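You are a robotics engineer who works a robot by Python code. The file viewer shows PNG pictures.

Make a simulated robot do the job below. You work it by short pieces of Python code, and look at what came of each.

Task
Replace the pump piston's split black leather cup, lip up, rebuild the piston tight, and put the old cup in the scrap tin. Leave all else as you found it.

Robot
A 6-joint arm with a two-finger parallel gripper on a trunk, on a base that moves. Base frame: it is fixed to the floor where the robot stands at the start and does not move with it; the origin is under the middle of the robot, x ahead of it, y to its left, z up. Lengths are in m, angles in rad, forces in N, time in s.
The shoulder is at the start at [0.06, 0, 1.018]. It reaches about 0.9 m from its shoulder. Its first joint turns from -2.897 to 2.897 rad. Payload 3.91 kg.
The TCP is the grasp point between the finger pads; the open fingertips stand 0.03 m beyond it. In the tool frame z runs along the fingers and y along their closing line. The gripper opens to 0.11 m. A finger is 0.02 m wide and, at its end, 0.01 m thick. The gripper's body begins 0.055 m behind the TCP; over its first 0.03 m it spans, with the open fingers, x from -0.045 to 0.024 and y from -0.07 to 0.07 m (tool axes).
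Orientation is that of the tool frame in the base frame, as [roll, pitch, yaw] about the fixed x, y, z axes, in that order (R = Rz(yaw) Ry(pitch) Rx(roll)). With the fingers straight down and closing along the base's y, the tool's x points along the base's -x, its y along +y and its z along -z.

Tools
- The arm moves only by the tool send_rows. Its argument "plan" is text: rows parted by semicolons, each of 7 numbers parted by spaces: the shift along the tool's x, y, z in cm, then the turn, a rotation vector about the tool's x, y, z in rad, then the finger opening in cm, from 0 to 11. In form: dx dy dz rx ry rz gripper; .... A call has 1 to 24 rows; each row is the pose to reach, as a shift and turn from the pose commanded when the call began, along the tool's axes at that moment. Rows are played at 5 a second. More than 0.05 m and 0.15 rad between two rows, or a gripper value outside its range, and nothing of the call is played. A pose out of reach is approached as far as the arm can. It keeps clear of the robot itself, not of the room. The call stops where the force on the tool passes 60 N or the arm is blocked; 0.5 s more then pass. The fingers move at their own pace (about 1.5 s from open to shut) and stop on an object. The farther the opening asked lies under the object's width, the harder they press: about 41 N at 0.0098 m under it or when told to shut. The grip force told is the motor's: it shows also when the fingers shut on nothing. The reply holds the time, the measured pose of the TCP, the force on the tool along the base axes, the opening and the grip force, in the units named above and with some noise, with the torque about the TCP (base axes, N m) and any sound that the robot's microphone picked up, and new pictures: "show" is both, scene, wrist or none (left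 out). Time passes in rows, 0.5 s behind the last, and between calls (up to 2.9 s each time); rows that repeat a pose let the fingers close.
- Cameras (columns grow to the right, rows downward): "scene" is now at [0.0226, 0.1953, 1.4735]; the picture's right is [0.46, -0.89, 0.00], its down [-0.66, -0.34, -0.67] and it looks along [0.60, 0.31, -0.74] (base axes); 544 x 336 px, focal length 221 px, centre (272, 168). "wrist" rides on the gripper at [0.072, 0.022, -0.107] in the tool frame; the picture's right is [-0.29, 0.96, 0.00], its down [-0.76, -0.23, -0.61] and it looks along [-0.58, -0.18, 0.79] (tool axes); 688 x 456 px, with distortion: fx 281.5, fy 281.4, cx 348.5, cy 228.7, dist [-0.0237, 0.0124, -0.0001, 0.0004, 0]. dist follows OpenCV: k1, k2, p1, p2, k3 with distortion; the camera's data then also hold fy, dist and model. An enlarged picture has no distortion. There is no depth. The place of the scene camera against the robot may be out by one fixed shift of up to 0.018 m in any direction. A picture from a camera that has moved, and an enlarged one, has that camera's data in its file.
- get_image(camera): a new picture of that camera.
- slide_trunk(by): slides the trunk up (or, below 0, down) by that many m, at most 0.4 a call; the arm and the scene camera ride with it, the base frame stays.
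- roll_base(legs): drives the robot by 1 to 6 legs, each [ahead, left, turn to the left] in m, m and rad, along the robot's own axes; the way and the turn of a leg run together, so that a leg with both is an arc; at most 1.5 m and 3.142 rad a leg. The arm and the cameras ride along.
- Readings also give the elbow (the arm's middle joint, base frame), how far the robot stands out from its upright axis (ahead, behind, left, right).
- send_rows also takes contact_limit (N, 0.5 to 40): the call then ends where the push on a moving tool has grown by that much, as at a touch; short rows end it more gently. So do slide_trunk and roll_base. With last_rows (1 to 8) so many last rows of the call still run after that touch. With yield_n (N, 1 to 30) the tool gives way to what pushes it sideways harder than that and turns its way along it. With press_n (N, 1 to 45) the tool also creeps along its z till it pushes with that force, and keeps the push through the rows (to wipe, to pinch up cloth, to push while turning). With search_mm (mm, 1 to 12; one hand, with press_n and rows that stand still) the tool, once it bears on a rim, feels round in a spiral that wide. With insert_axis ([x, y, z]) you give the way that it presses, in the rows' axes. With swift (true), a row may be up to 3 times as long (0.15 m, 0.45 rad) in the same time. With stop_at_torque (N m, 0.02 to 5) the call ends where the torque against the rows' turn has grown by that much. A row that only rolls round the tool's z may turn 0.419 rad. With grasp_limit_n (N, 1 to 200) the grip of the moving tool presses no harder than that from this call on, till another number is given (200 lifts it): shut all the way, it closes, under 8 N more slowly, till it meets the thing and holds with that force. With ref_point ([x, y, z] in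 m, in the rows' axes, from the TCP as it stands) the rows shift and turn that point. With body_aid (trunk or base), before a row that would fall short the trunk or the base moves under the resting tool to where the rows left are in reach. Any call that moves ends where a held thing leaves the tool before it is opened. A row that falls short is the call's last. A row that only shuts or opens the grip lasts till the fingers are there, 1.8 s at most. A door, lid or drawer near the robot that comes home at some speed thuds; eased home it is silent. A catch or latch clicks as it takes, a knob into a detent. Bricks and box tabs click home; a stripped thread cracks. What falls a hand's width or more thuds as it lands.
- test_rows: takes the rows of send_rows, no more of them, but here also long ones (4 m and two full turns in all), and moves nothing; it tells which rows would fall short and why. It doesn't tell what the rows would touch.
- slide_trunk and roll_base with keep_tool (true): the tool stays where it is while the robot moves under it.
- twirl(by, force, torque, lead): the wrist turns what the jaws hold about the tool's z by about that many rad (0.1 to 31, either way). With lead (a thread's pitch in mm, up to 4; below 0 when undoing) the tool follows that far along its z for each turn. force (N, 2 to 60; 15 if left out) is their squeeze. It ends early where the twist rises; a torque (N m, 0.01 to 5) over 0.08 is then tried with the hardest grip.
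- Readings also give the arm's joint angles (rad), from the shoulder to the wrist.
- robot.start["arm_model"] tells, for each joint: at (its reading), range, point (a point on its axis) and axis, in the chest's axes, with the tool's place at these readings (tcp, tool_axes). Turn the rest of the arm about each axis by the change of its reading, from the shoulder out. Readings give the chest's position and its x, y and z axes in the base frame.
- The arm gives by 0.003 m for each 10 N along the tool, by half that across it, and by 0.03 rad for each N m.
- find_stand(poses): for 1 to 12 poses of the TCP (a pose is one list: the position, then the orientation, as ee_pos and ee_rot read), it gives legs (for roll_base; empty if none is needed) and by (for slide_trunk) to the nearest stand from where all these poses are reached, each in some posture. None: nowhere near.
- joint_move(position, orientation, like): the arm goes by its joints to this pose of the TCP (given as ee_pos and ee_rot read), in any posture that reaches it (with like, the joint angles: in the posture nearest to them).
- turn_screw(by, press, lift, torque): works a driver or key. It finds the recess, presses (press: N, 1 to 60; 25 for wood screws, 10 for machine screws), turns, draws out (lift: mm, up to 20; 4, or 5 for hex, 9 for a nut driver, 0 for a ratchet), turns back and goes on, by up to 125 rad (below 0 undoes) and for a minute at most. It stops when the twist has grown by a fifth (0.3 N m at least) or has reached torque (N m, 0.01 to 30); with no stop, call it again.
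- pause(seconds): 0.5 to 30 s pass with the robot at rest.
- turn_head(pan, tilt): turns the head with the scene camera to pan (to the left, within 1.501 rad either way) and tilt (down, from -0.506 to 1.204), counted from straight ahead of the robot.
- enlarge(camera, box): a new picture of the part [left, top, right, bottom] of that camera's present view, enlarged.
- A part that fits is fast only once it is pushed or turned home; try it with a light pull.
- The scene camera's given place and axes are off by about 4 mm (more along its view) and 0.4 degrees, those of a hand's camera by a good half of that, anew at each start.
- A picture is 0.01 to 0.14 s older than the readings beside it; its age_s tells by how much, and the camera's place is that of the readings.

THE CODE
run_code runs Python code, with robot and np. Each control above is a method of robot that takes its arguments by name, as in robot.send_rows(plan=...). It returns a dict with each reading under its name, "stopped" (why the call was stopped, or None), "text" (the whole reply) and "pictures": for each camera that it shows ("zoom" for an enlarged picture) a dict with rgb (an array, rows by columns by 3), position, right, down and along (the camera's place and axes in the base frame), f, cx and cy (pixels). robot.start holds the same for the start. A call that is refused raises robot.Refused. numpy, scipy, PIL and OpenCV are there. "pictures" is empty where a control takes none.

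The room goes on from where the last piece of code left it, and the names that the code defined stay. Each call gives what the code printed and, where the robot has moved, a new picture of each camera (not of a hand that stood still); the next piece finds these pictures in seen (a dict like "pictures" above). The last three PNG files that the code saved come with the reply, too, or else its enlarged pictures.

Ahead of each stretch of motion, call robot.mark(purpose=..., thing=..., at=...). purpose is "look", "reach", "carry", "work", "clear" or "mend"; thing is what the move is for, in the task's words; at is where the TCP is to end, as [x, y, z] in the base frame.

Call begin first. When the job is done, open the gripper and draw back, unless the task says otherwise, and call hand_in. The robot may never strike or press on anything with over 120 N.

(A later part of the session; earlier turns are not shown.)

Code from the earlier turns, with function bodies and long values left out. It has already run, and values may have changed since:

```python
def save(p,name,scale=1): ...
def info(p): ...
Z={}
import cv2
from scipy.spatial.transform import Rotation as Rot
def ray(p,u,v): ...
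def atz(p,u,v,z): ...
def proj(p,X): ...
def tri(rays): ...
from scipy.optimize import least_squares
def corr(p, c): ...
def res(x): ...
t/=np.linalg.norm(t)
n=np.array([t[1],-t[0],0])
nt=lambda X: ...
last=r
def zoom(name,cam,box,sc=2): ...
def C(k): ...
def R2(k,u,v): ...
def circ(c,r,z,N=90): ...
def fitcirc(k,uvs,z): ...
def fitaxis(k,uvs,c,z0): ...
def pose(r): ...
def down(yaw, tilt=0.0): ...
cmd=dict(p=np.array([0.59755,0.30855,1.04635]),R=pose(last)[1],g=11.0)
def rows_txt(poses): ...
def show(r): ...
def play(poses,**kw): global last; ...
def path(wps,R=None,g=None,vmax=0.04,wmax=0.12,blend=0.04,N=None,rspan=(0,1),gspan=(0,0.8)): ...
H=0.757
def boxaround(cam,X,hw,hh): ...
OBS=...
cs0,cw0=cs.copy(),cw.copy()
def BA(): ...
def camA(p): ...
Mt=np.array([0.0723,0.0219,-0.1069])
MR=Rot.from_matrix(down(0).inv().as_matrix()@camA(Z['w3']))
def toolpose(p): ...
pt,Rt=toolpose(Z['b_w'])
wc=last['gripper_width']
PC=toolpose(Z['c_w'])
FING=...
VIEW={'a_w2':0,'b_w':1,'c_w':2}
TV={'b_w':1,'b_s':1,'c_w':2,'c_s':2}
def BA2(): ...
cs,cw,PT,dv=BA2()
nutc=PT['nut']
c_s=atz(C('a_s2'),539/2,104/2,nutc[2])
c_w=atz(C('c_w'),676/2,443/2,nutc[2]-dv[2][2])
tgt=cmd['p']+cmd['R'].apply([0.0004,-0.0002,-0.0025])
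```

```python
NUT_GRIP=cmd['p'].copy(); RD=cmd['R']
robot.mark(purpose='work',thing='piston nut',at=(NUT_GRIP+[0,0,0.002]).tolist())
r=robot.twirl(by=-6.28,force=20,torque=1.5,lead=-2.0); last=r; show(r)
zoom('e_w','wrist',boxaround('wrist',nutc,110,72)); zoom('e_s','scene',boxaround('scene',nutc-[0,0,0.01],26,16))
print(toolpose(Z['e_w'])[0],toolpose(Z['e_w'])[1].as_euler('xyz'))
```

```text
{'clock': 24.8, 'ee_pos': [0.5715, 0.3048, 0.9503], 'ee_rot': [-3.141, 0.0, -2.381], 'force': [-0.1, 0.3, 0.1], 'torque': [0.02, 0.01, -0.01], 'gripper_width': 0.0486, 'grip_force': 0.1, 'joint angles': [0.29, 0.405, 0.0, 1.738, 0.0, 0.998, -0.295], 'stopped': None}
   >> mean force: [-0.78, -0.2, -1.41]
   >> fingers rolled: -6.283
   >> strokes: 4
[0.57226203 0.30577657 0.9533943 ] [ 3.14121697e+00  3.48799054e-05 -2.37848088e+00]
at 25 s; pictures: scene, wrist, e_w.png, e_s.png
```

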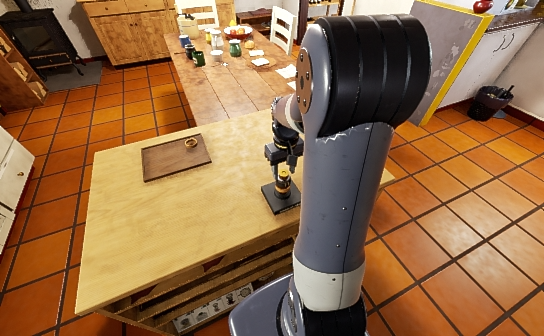

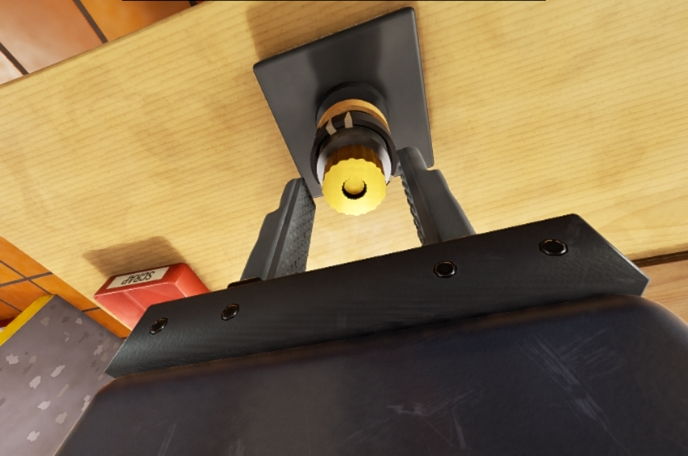

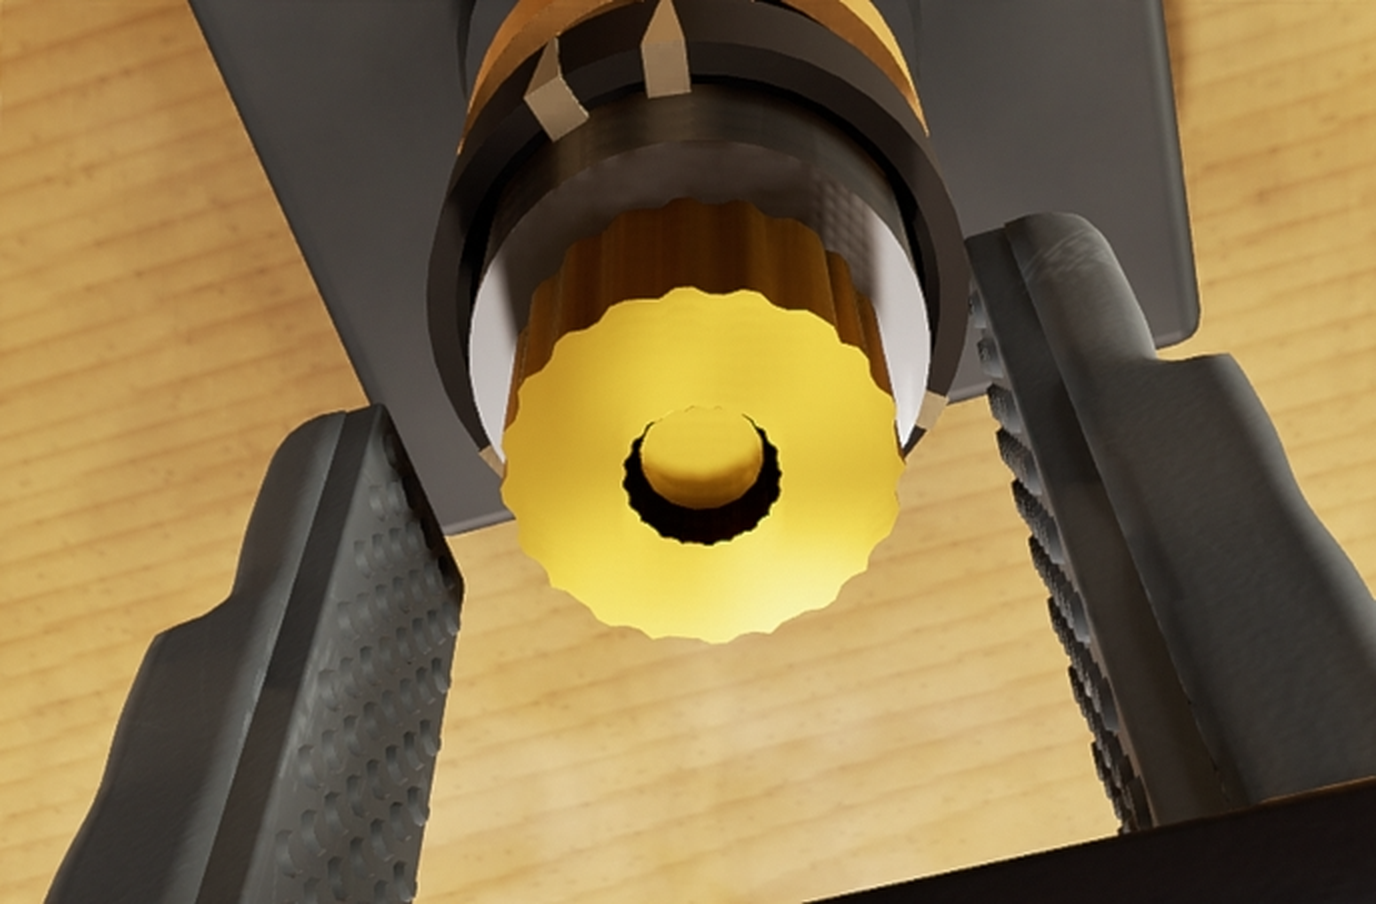

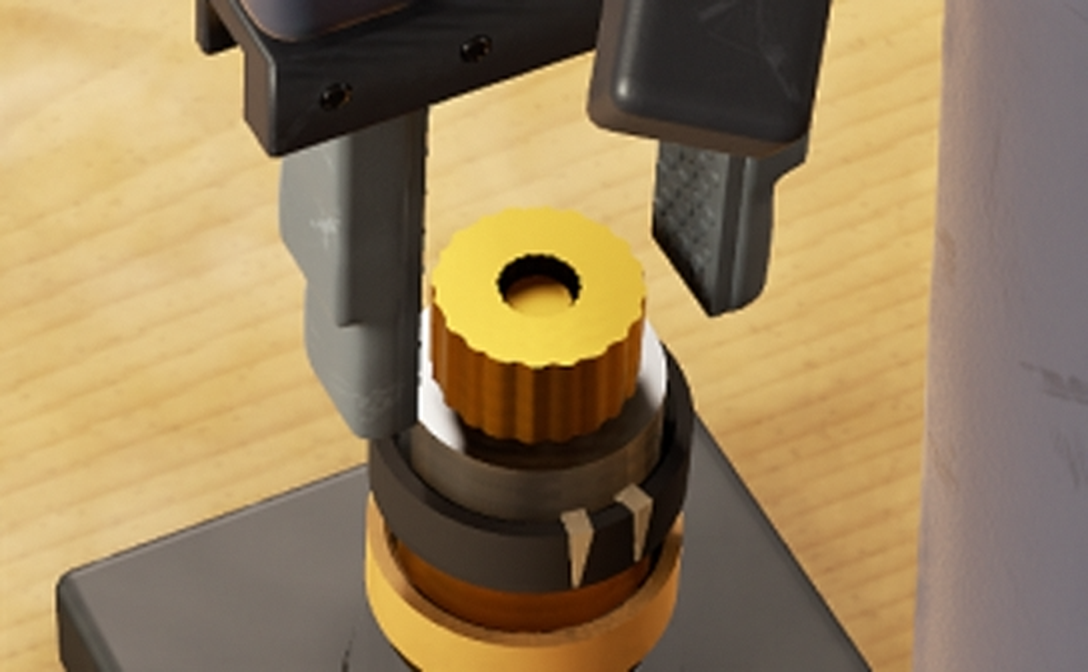

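```python
def toolcam(k):
    # camera of picture k expressed in the tool frame (corrected)
    p=dict(Z[k]); A=MR.as_matrix(); p['position']=Mt; p['right'],p['down'],p['along']=A.T
    return corr(p,cw)
def nut_contour(k):
    im=Z[k]['rgb'].astype(int); m=((im[...,0]>215)&(im[...,1]>185)&(im[...,1]-im[...,2]>85)&(im[...,0]-im[...,1]<42)).astype(np.uint8)
    return m
def fit_tool(k,uvs,rad=None,z=None):
    p=toolcam(k)
    def f(x):
        zz=x[2] if z is None else z; rr=rad if z is None else x[2]
        P=np.array([atz(p,u/2-.25,v/2-.25,zz)[:2] for u,v in uvs]); return np.linalg.norm(P-x[:2],axis=1)-rr
    s=least_squares(f,[0,0,0.02],x_scale=0.01); return (s.x*1000).round(2),(np.abs(s.fun).max()*1000).round(2)
def pnp(k,obs):
    # tool position in the base frame from landmarks, orientation from the camera's data
    p=C(k)
    def f(x):
        q=dict(p); q['position']=p['position']+x
        return np.concatenate([proj(q,PT[n_])[0]-[u/2-.25,v/2-.25] for n_,u,v in obs])
    s=least_squares(f,np.zeros(3),x_scale=0.001); return (toolpose(Z[k])[0]+s.x).round(4),np.abs(s.fun).max().round(1)
print(pnp('c_w',[('c1top',639,35),('c2top',528,78),('c3top',909,379)]))
print(pnp('d_w',[('c1top',654,60),('c2top',544,99)]))
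print(pnp('e_w',[('c1top',666,68),('c2top',556,107),('c3top',932,410)]))
print(atz(toolcam('c_w'),676/2,443/2,0.0124),atz(toolcam('d_w'),691/2,463/2,0.015),atz(toolcam('e_w'),702/2,476/2,0.016))
def nut_top_scene(k):
    im=Z[k]['rgb'].astype(int); m=((im[...,0]>205)&(im[...,1]>180)&(im[...,1]-im[...,2]>115)).astype(np.uint8)
    cn=max(cv2.findContours(m,cv2.RETR_EXTERNAL,cv2.CHAIN_APPROX_NONE)[0],key=cv2.contourArea); (u,v),ax,an=cv2.fitEllipse(cn)
    o,d=ray(C(k),u,v); s=((nutc[:2]-o[:2])@d[:2])/(d[:2]@d[:2]); return (o+s*d).round(4),np.round(ax,1)
print(nut_top_scene('c_s'),nut_top_scene('e_s'))
```

```text
(array([0.5705, 0.3045, 0.947 ]), np.float64(0.6))
(array([0.5692, 0.3033, 0.9518]), np.float64(0.5))
(array([0.5728, 0.3049, 0.9512]), np.float64(1.5))
[ 0.00084745 -0.00019354  0.0124    ] [-0.00039246  0.00019719  0.015     ] [0.00235852 0.00088409 0.016     ]
(array([0.5699, 0.3035, 0.9348]), array([ 76.4, 100.6])) (array([0.5699, 0.3035, 0.9365]), array([ 76.1, 102.4]))
at 25 s; pictures: none, as the robot has not moved
```

```python
cmd.update(p=np.array([0.5720,0.3050,0.9515]),R=down(H+0.003),g=4.86)
tgt=np.array([0.5702,0.3040,0.9511])
robot.mark(purpose='work',thing='piston nut',at=[0.5702,0.3040,0.9585])
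r=play([(tgt,RD,4.0),(tgt,RD,2.0)])
print(toolpose(robot.get_image(camera='wrist')['pictures']['wrist'])[0])
if np.linalg.norm(r['force'][:2])<6:
    r=robot.twirl(by=-31,force=20,torque=1.5,lead=-1.5); last=r; show(r)
zoom('f_w','wrist',boxaround('wrist',nutc+[0,0,0.005],110,72)); zoom('f_s','scene',boxaround('scene',nutc,26,16))
print(toolpose(Z['f_w'])[0],toolpose(Z['f_w'])[1].as_euler('xyz')); print(nut_top_scene('f_s'))
```

```text
{'clock': 25.4, 'ee_pos': [0.5701, 0.3035, 0.9501], 'ee_rot': [-3.141, 0.0, -2.39], 'force': [2.3, -2.9, -0.6], 'torque': [0.06, -0.04, 0.01], 'gripper_width': 0.0313, 'grip_force': 40.9, 'joint angles': [0.288, 0.401, 0.0, 1.749, -0.002, 0.991, -0.284], 'stopped': None}
   >> joints allow a turn about the tool's z of: [3.316, -2.618]
[0.56967263 0.30232218 0.95218409]
{'clock': 89.6, 'ee_pos': [0.5717, 0.3057, 0.9572], 'ee_rot': [3.137, -0.004, -1.71], 'force': [-0.4, 0.7, 0.3], 'torque': [-0.01, -0.01, 0.02], 'gripper_width': 0.0487, 'grip_force': 0.0, 'joint angles': [0.288, 0.396, 0.0, 1.731, 0.0, 1.018, -0.965], 'stopped': None}
   >> mean force: [0.11, -0.07, -0.61]
   >> fingers rolled: -22.654
   >> strokes: 10
[0.57081279 0.30452577 0.9567637 ] [ 3.13809760e+00 -2.22228232e-03 -1.70847709e+00]
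(array([0.571 , 0.299 , 0.9383]), array([38.6, 72.2]))
at 90 s; pictures: scene, wrist, f_w.png, f_s.png
```

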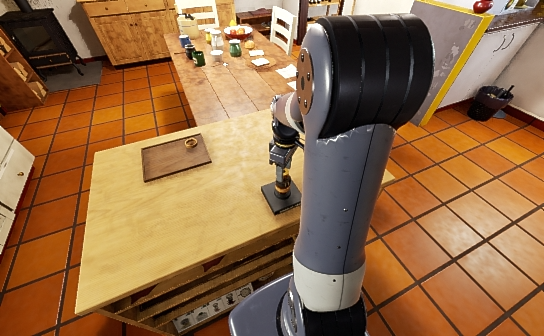

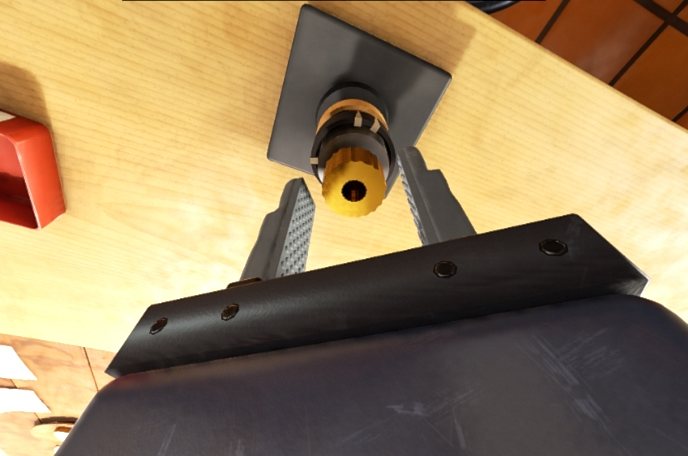

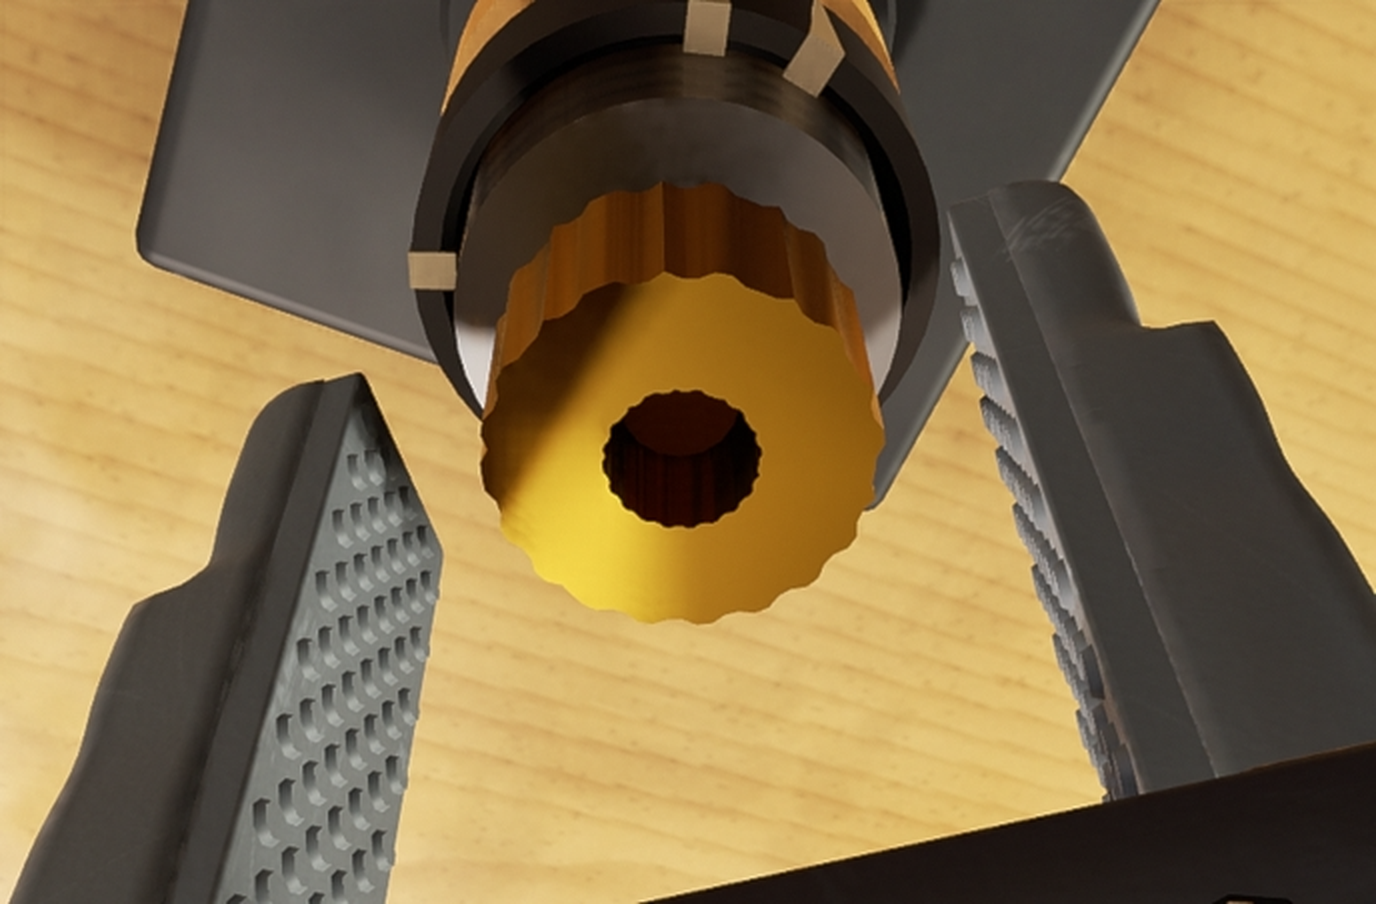

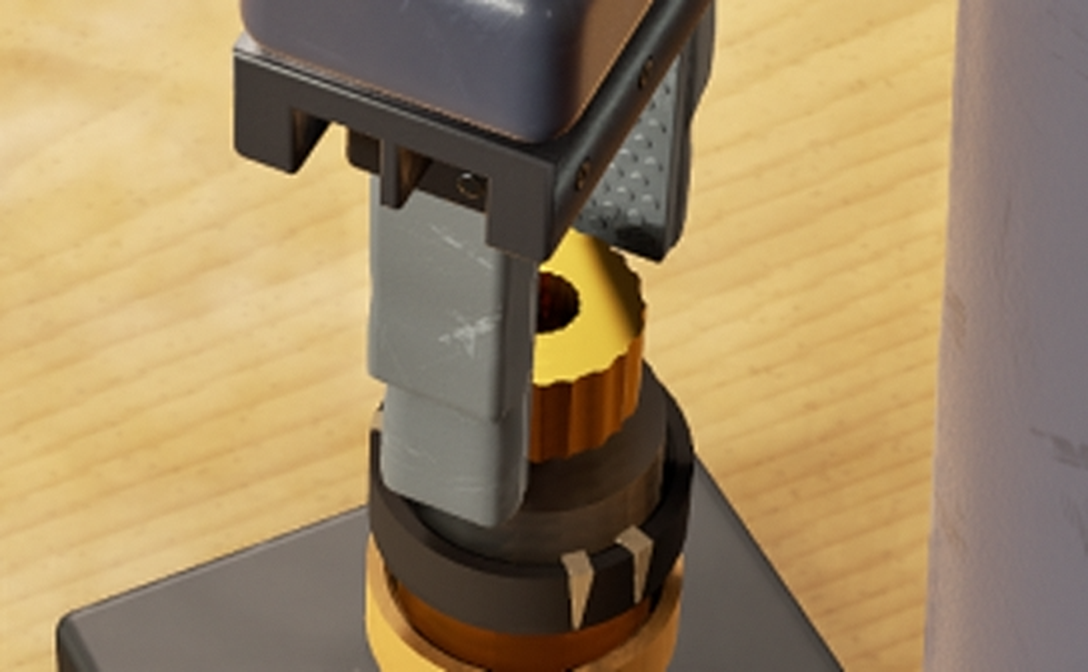

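```python
print(atz(toolcam('f_w'),682/2,458/2,0.0142))
robot.mark(purpose='work',thing='piston nut',at=[0.5705,0.3045,0.965])
r=robot.twirl(by=-31,force=20,torque=1.5,lead=-1.75); last=r; show(r)
zoom('g_w','wrist',boxaround('wrist',nutc+[0,0,0.012],110,72)); zoom('g_s','scene',boxaround('scene',nutc,26,16))
print(toolpose(Z['g_w'])[0],toolpose(Z['g_w'])[1].as_euler('xyz'))
```

```text
[0.00220372 0.00071338 0.0142    ]
{'clock': 117.3, 'ee_pos': [0.5727, 0.3043, 0.9637], 'ee_rot': [3.132, 0.006, -0.144], 'force': [1.1, 1.3, -0.7], 'torque': [-0.02, -0.01, -0.02], 'gripper_width': 0.0292, 'grip_force': 41.5, 'joint angles': [0.286, 0.387, 0.0, 1.717, -0.005, 1.047, -2.525], 'stopped': 'it has come off its thread and is still held'}
   >> fingers rolled: -6.824
   >> strokes: 6
   >> stopped: it has come off its thread and is still held
[0.57092022 0.30348441 0.96514735] [ 3.13001105  0.00679587 -0.1448407 ]
at 117 s; pictures: scene, wrist, g_w.png, g_s.png
```

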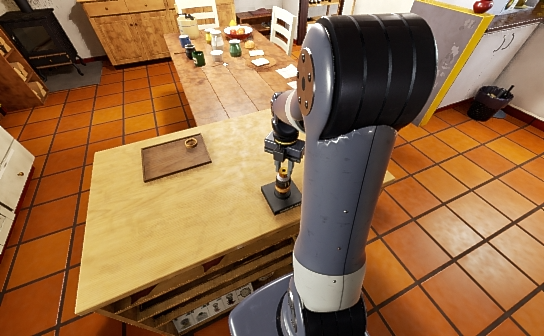

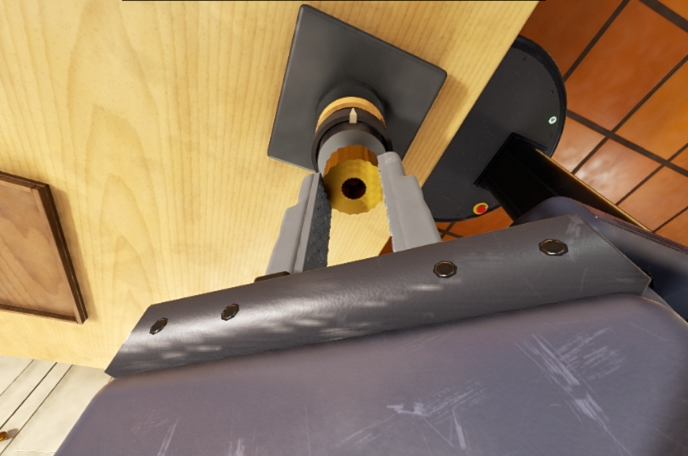

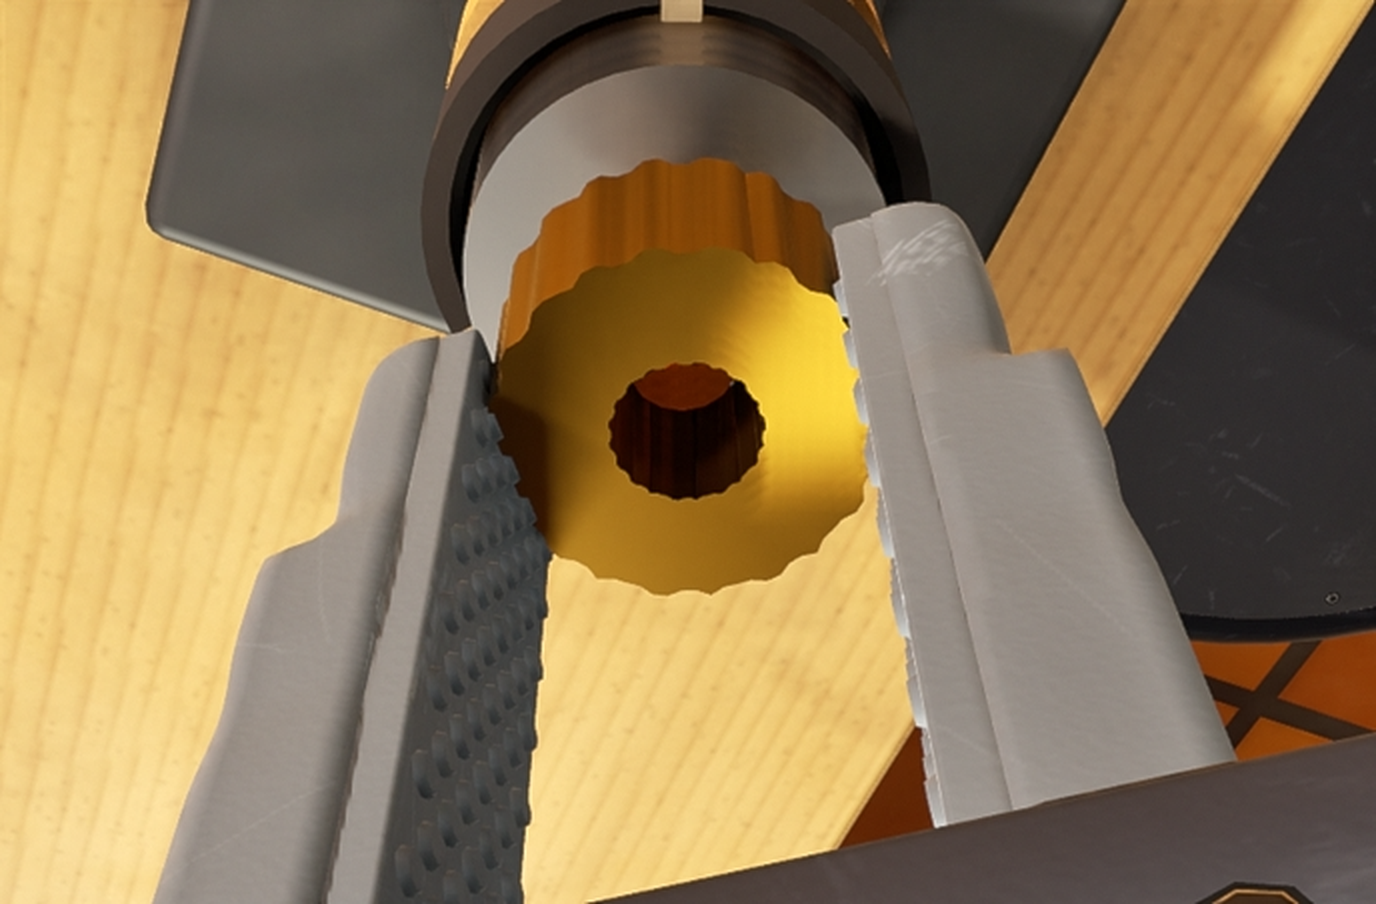

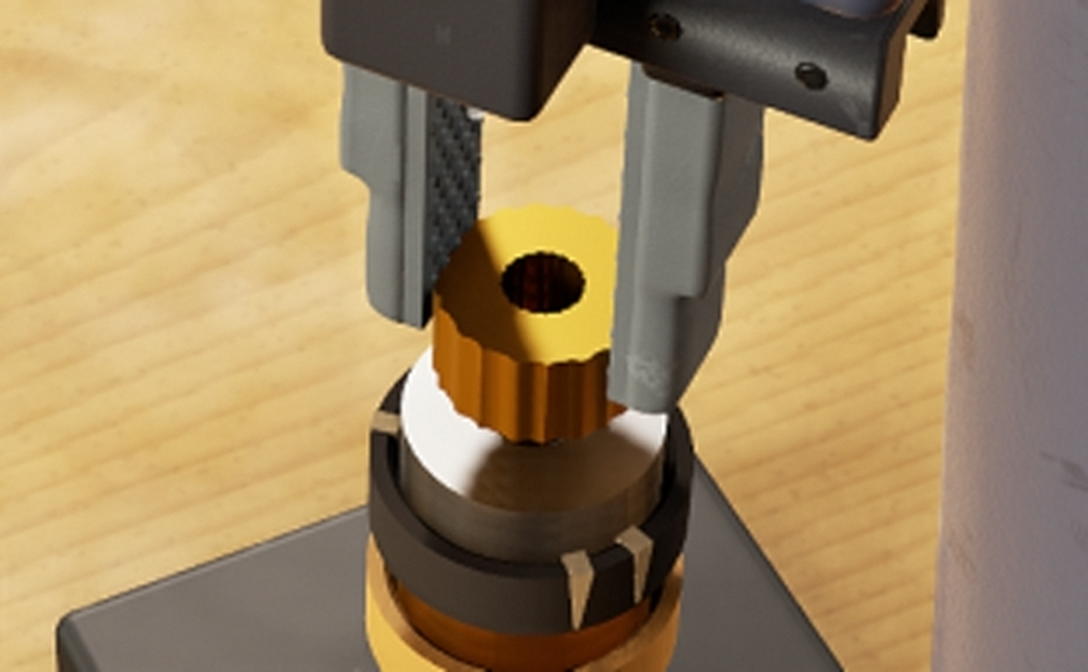

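```python
for z in (0.795,0.80,0.805,0.81):
    a=atz(C('a_s'),812/2,480/2,z); b=atz(C('a_s'),246/2,318/2,z); c=atz(C('a_s'),426/2,641/2,z)
    print(z,((a+b)/2-c_s).round(4),np.linalg.norm(a-c).round(4),np.linalg.norm(b-c).round(4))
print(tri([R2('a_w',517,864),R2('b_w',468,603),R2('f_w',141,255)]))
print(tri([R2('a_w',1121,678),R2('b_w',1174,408),R2('g_w',151,229),R2('c_w',1185,285)]))
print(tri([R2('a_w2',965,587),R2('g_w',682,8),R2('c_w',909,379)]),PT['c3top'])
print(tri([R2('a_w2',404,666),R2('f_w',432,270)]))
print(fit_tool('c_w',[(657,254),(723,257),(781,280),(829,315),(866,363),(880,430),(845,533),(812,570),(748,599),(697,610),(628,606),(570,588),(524,553),(490,512),(472,460),(477,400),(495,347),(537,301),(594,269)],rad=0.0164))
print(fit_tool('g_w',[(657,249),(724,251),(778,264),(825,294),(594,267),(547,300),(509,350),(600,578),(658,594),(712,593),(770,579),(818,551),(852,512)],rad=0.0164))
```

```text
0.795 [ 0.0065  0.0033 -0.14  ] 0.1174 0.1173
0.8 [ 0.0031  0.0024 -0.135 ] 0.1165 0.1164
0.805 [-0.0003  0.0015 -0.13  ] 0.1156 0.1155
0.81 [-0.0037  0.0006 -0.125 ] 0.1147 0.1146
(array([0.65354316, 0.30302417, 0.82270849]), [0.0006634823739038328, 0.0013141399087344269, 0.000975020053702681])
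(array([0.57220533, 0.38757529, 0.82359533]), [0.00045633802629536284, 0.0015150318273069374, 0.0008622574242912077, 0.0005575526559949064])
(array([0.57614371, 0.3191854 , 0.89203291]), [0.012553961246025633, 0.02619051360987395, 0.013879215240622684]) [0.56778664 0.32722786 0.90841548]
(array([0.59145755, 0.29291119, 0.90591086]), [0.0003502420770237537, 0.0003502420770239706])
(array([-0.21, -0.55, 13.94]), np.float64(0.32))
(array([-0.48, -0.11, 21.32]), np.float64(0.19))
at 117 s; pictures: none, as the robot has not moved
```

```python
pg,Rg=toolpose(Z['g_w'])
cmd.update(p=(pg+pose(last)[0])/2,R=Rg,g=1.5)
NT=lambda a,b,z: a*n+b*t+np.array([0,0,z])
NUT_SPOT=NT(0.64,0.05,0.853)
robot.mark(purpose='carry',thing='piston nut',at=NT(0.64,0.05,0.84).tolist())
p0=cmd['p'].copy()
pre=[(p0+[0,0,dz],Rg,1.5) for dz in (0.003,0.010,0.022)]
keep=dict(cmd); cmd.update(p=pre[-1][0])
rest=path([p0+[0,0,0.04],NT(0.64,0.05,0.985),NUT_SPOT],RD,1.5,vmax=0.04,wmax=0.148,blend=0.08,N=21)
cmd.update(keep)
rows=pre+rest
print(max((rows[i][1].inv()*rows[i+1][1]).magnitude() for i in range(len(rows)-1)))
r=play(rows)
zoom('h_w','wrist',[250,110,460,250]); zoom('h_s','scene',boxaround('scene',NUT_SPOT-[0,0,0.035],26,16)); zoom('h_p','scene',boxaround('scene',nutc-[0,0,0.02],26,16))
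print(toolpose(Z['h_w'])[0],toolpose(Z['h_w'])[1].as_euler('xyz'),cmd['p'])
```

```text
0.1422103578076862
{'clock': 122.5, 'ee_pos': [0.432, 0.4748, 0.8539], 'ee_rot': [3.137, 0.002, -2.381], 'force': [-0.6, 0.8, -0.8], 'torque': [0.01, 0.0, 0.03], 'gripper_width': 0.0292, 'grip_force': 40.9, 'joint angles': [-0.283, 0.639, 0.0, 1.77, 0.005, 0.728, 0.274], 'stopped': None}
   >> joints allow a turn about the tool's z of: [2.618, -3.142]
[0.43078098 0.47601933 0.85450982] [ 3.13553467  0.00606583 -2.38058254] [0.43232924 0.47454339 0.853     ]
at 123 s; pictures: scene, wrist, h_w.png, h_s.png, h_p.png
```

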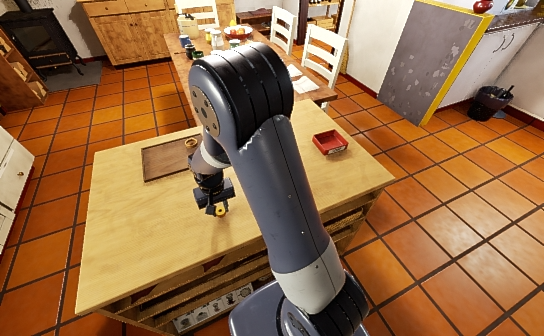

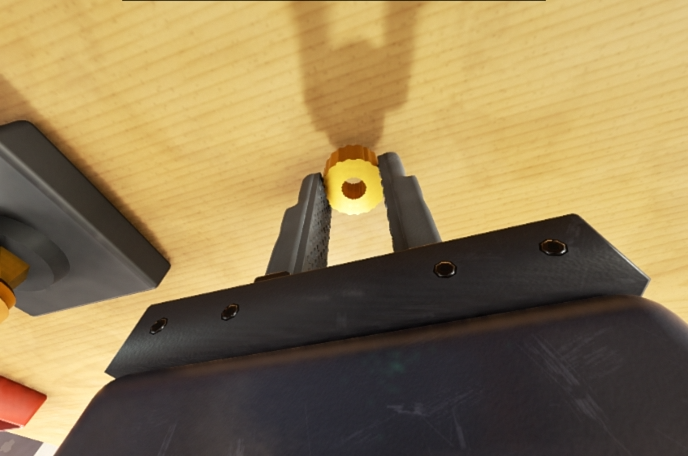

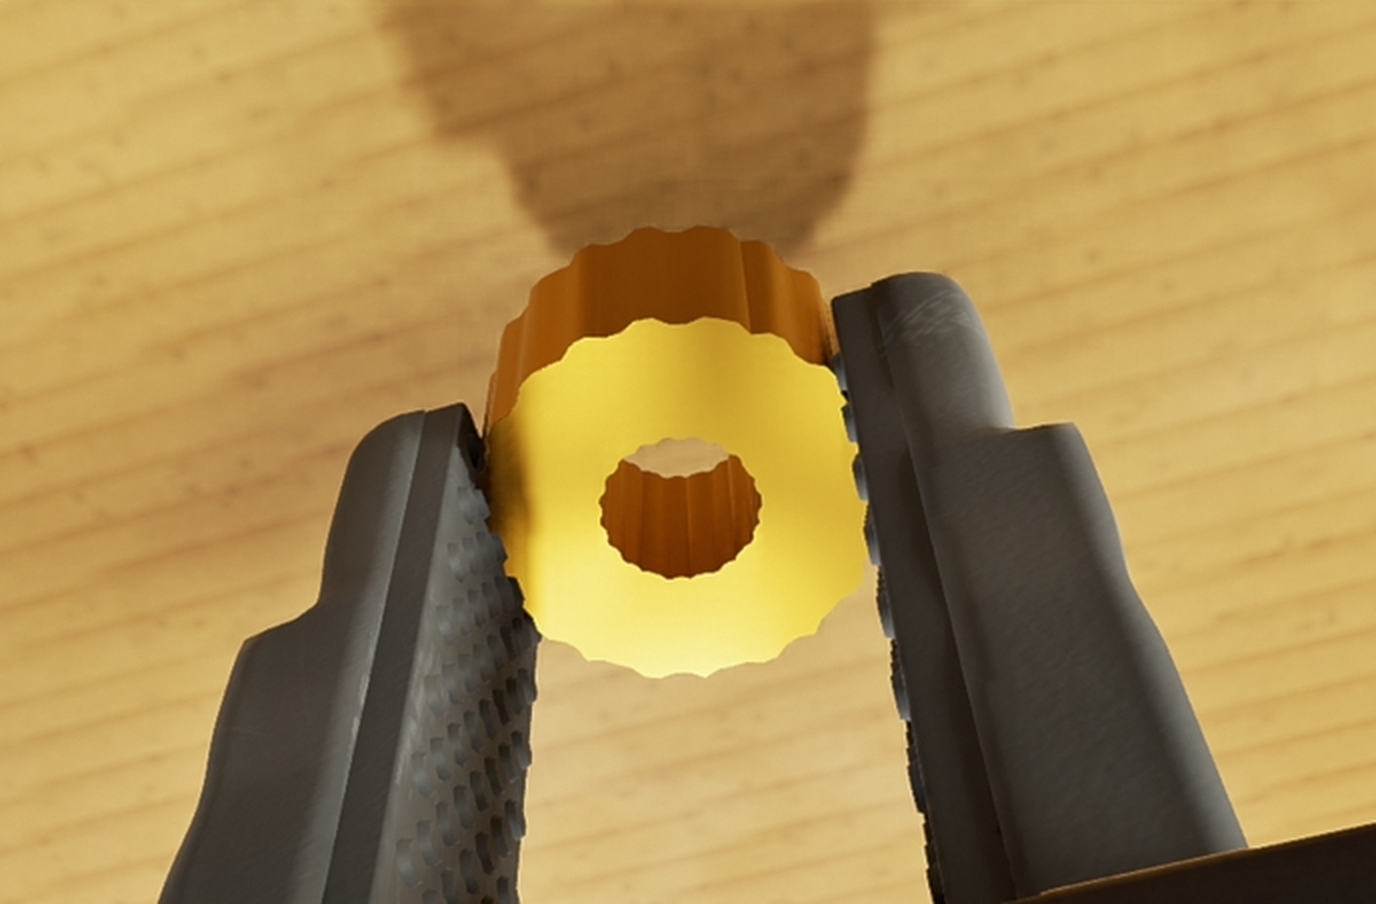

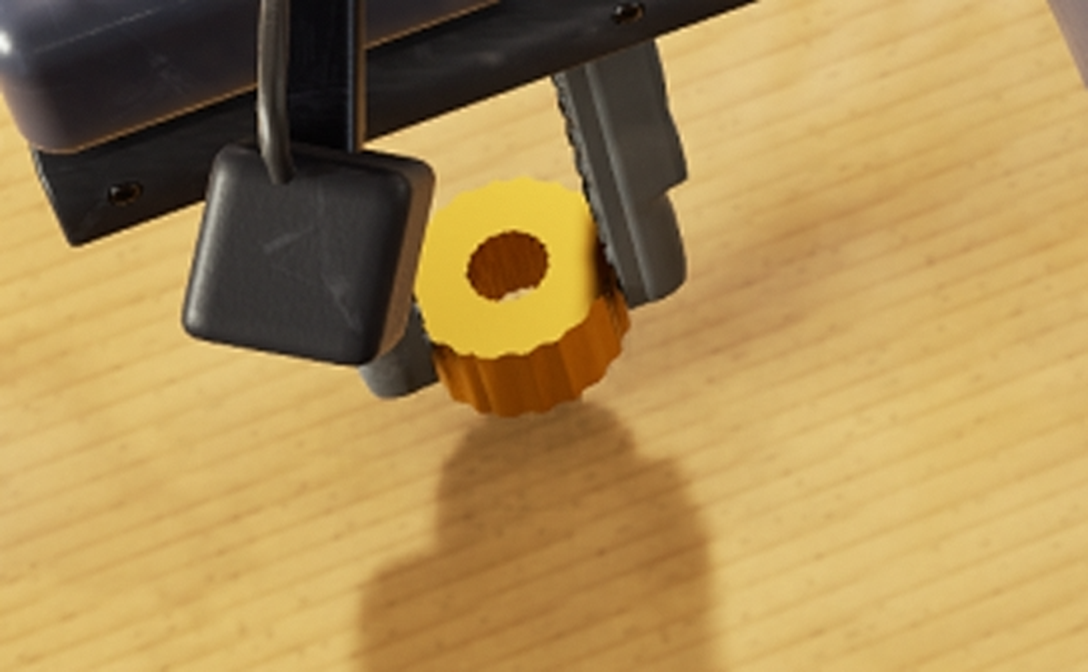

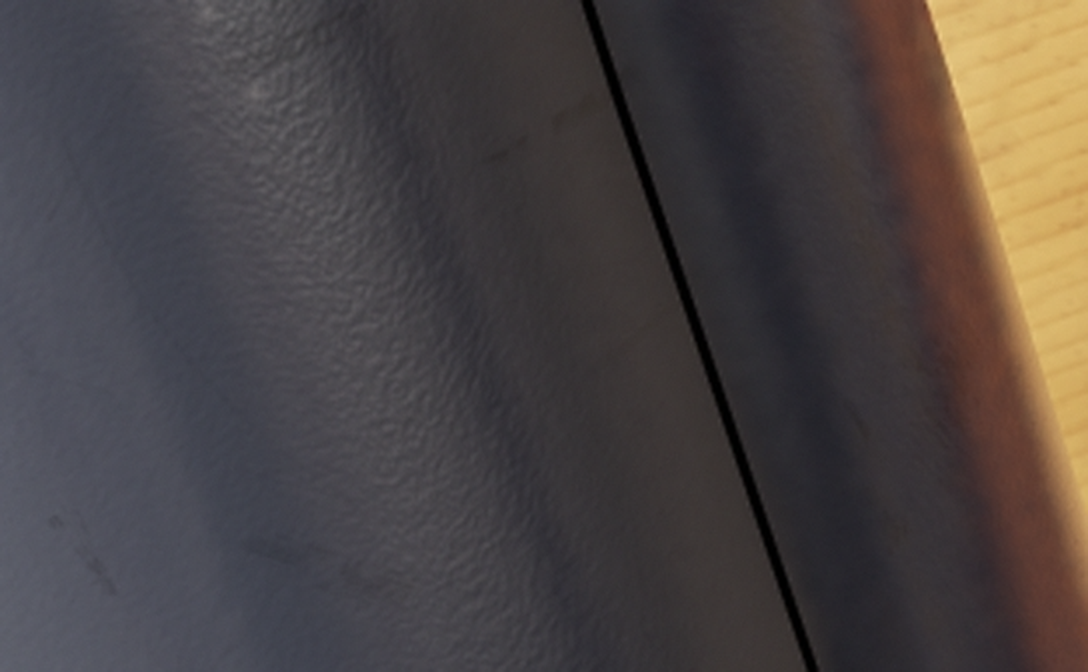

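```python
zoom('h_tin','scene',[305,122,357,160])
print('nut in tool',[atz(toolcam('h_w'),680/2,508/2,z).round(4) for z in (0.016,0.018,0.02)])
p0=cmd['p'].copy()
r=play([(p0-[0,0,0.0015*i],RD,1.5) for i in range(1,17)],contact_limit=3)
print(toolpose(robot.get_image(camera='wrist')['pictures']['wrist'])[0])
zoom('i_s','scene',boxaround('scene',cmd['p']-[0,0,0.03],26,16))
```

```text
nut in tool [array([0.0025, 0.0007, 0.016 ]), array([0.0014, 0.0004, 0.018 ]), array([0.0003, 0.0001, 0.02  ])]
{'clock': 125.4, 'ee_pos': [0.4327, 0.4752, 0.8377], 'ee_rot': [3.136, 0.005, -2.38], 'force': [-0.4, 0.3, -1.0], 'torque': [0.01, -0.03, 0.02], 'gripper_width': 0.0292, 'grip_force': 41.3, 'joint angles': [-0.281, 0.672, 0.0, 1.775, 0.005, 0.689, 0.271], 'stopped': "stopped in row 12: the force on the tool changed by as much as was asked; the commanded pose now lies on the row's line, as far along as the tool got"}
   >> joints allow a turn about the tool's z of: [2.618, -3.142]
   >> stopped in row 12: the force on the tool changed by as much as was asked; the commanded pose now lies on the row's line, as far along as the tool got
[0.43199225 0.47471626 0.83918324]
at 125 s; pictures: scene, wrist, h_tin.png, i_s.png
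```

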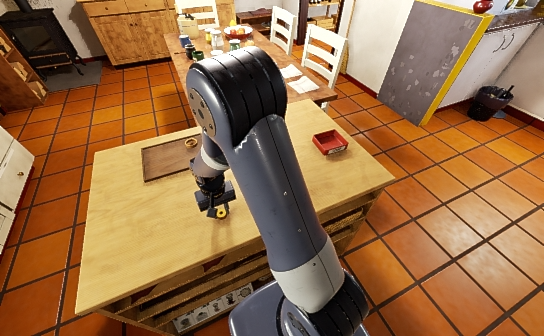

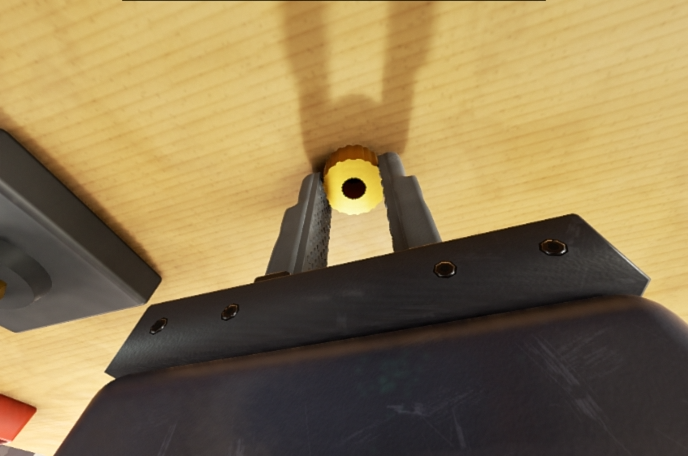

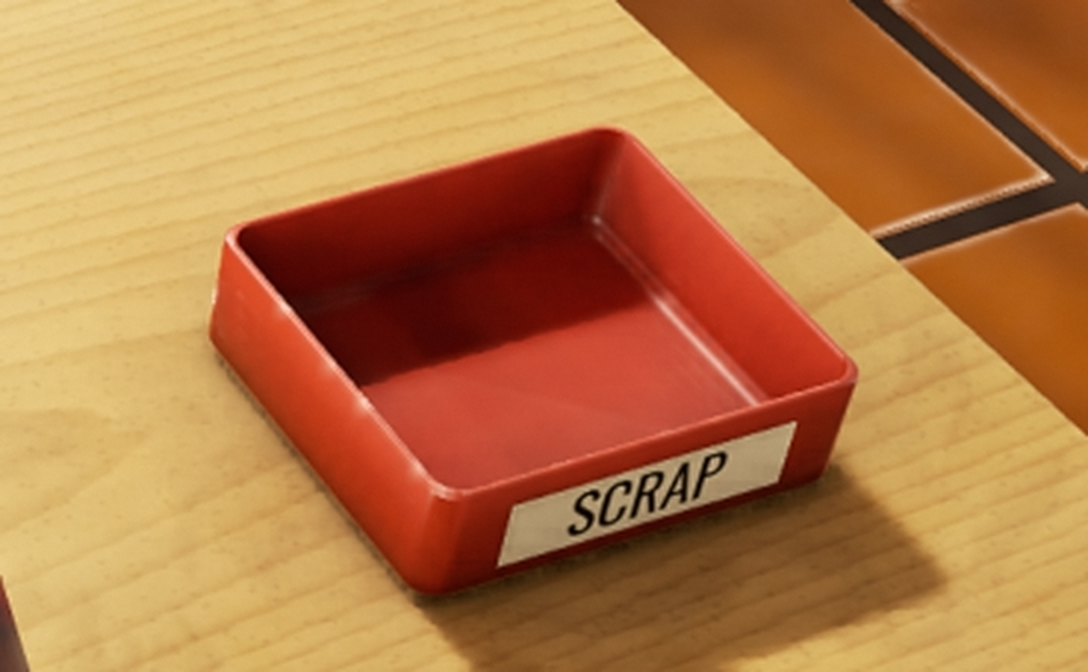

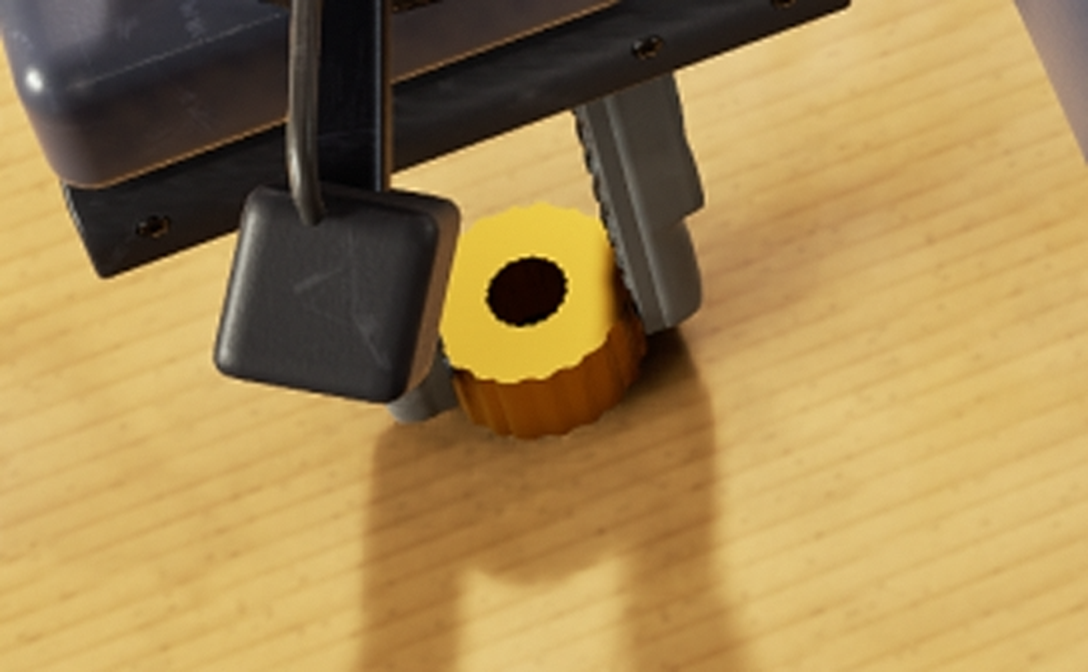

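```python
def campose(): return toolpose(robot.get_image(camera='wrist')['pictures']['wrist'])
def sync(g=None):
    pc,Rc=campose(); pe,Re=pose(last)
    cmd.update(p=(pc+pe)/2,R=Rot.concatenate([Rc,Rc,Re]).mean())
    if g is not None: cmd['g']=g
    return cmd['p'].round(4),cmd['R'].as_euler('xyz').round(4)
def chain(*parts):
    # parts: lists of rows, or functions that make rows from where the last part ended
    keep=dict(cmd); rows=[]
    for q in parts:
        rr=q() if callable(q) else q; rows+=rr; cmd.update(p=np.array(rr[-1][0]),R=rr[-1][1],g=rr[-1][2])
    cmd.update(keep); return rows
print(sync()); NUT_DOWN=cmd['p'].copy(); p0=cmd['p'].copy()
AX=np.array([0.5702,0.3039,0.0])
up=lambda z,p=None:np.r_[(AX if p is None else p)[:2],z]
robot.mark(purpose='clear',thing='piston nut',at=p0.tolist())
play([(p0,cmd['R'],5.2)])
robot.mark(purpose='reach',thing='piston follower (washer)',at=up(0.939).tolist())
r=play(path([up(0.995,p0),up(0.995),up(0.948)],RD,5.2,vmax=0.04,blend=0.07))
zoom('j_w','wrist',[250,85,460,225]); zoom('j_s','scene',boxaround('scene',nutc-[0,0,0.02],26,16))
print(campose()[0],campose()[1].as_euler('xyz'))
```

```text
(array([0.4323, 0.475 , 0.8384]), array([ 3.136 ,  0.0054, -2.3806]))
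{'clock': 126.2, 'ee_pos': [0.4317, 0.4749, 0.8376], 'ee_rot': [3.138, 0.003, -2.38], 'force': [0.1, 0.1, 0.3], 'torque': [0.0, -0.02, 0.01], 'gripper_width': 0.0517, 'grip_force': 0.1, 'joint angles': [-0.283, 0.674, 0.0, 1.777, 0.005, 0.688, 0.272], 'stopped': None}
   >> mean force: [-0.03, -0.02, -0.13]
   >> joints allow a turn about the tool's z of: [2.618, -3.142]
{'clock': 129.3, 'ee_pos': [0.5687, 0.3037, 0.9498], 'ee_rot': [-3.136, -0.002, -2.39], 'force': [0.2, 1.0, -0.3], 'torque': [0.0, 0.03, 0.01], 'gripper_width': 0.0517, 'grip_force': 0.1, 'joint angles': [0.283, 0.401, 0.0, 1.754, -0.005, 0.986, -0.278], 'stopped': None}
   >> joints allow a turn about the tool's z of: [3.142, -2.618]
[0.56946039 0.30516899 0.94973027] [-3.13661578e+00 -2.49487262e-03 -2.38745100e+00]
at 129 s; pictures: scene, wrist, j_w.png, j_s.png
```

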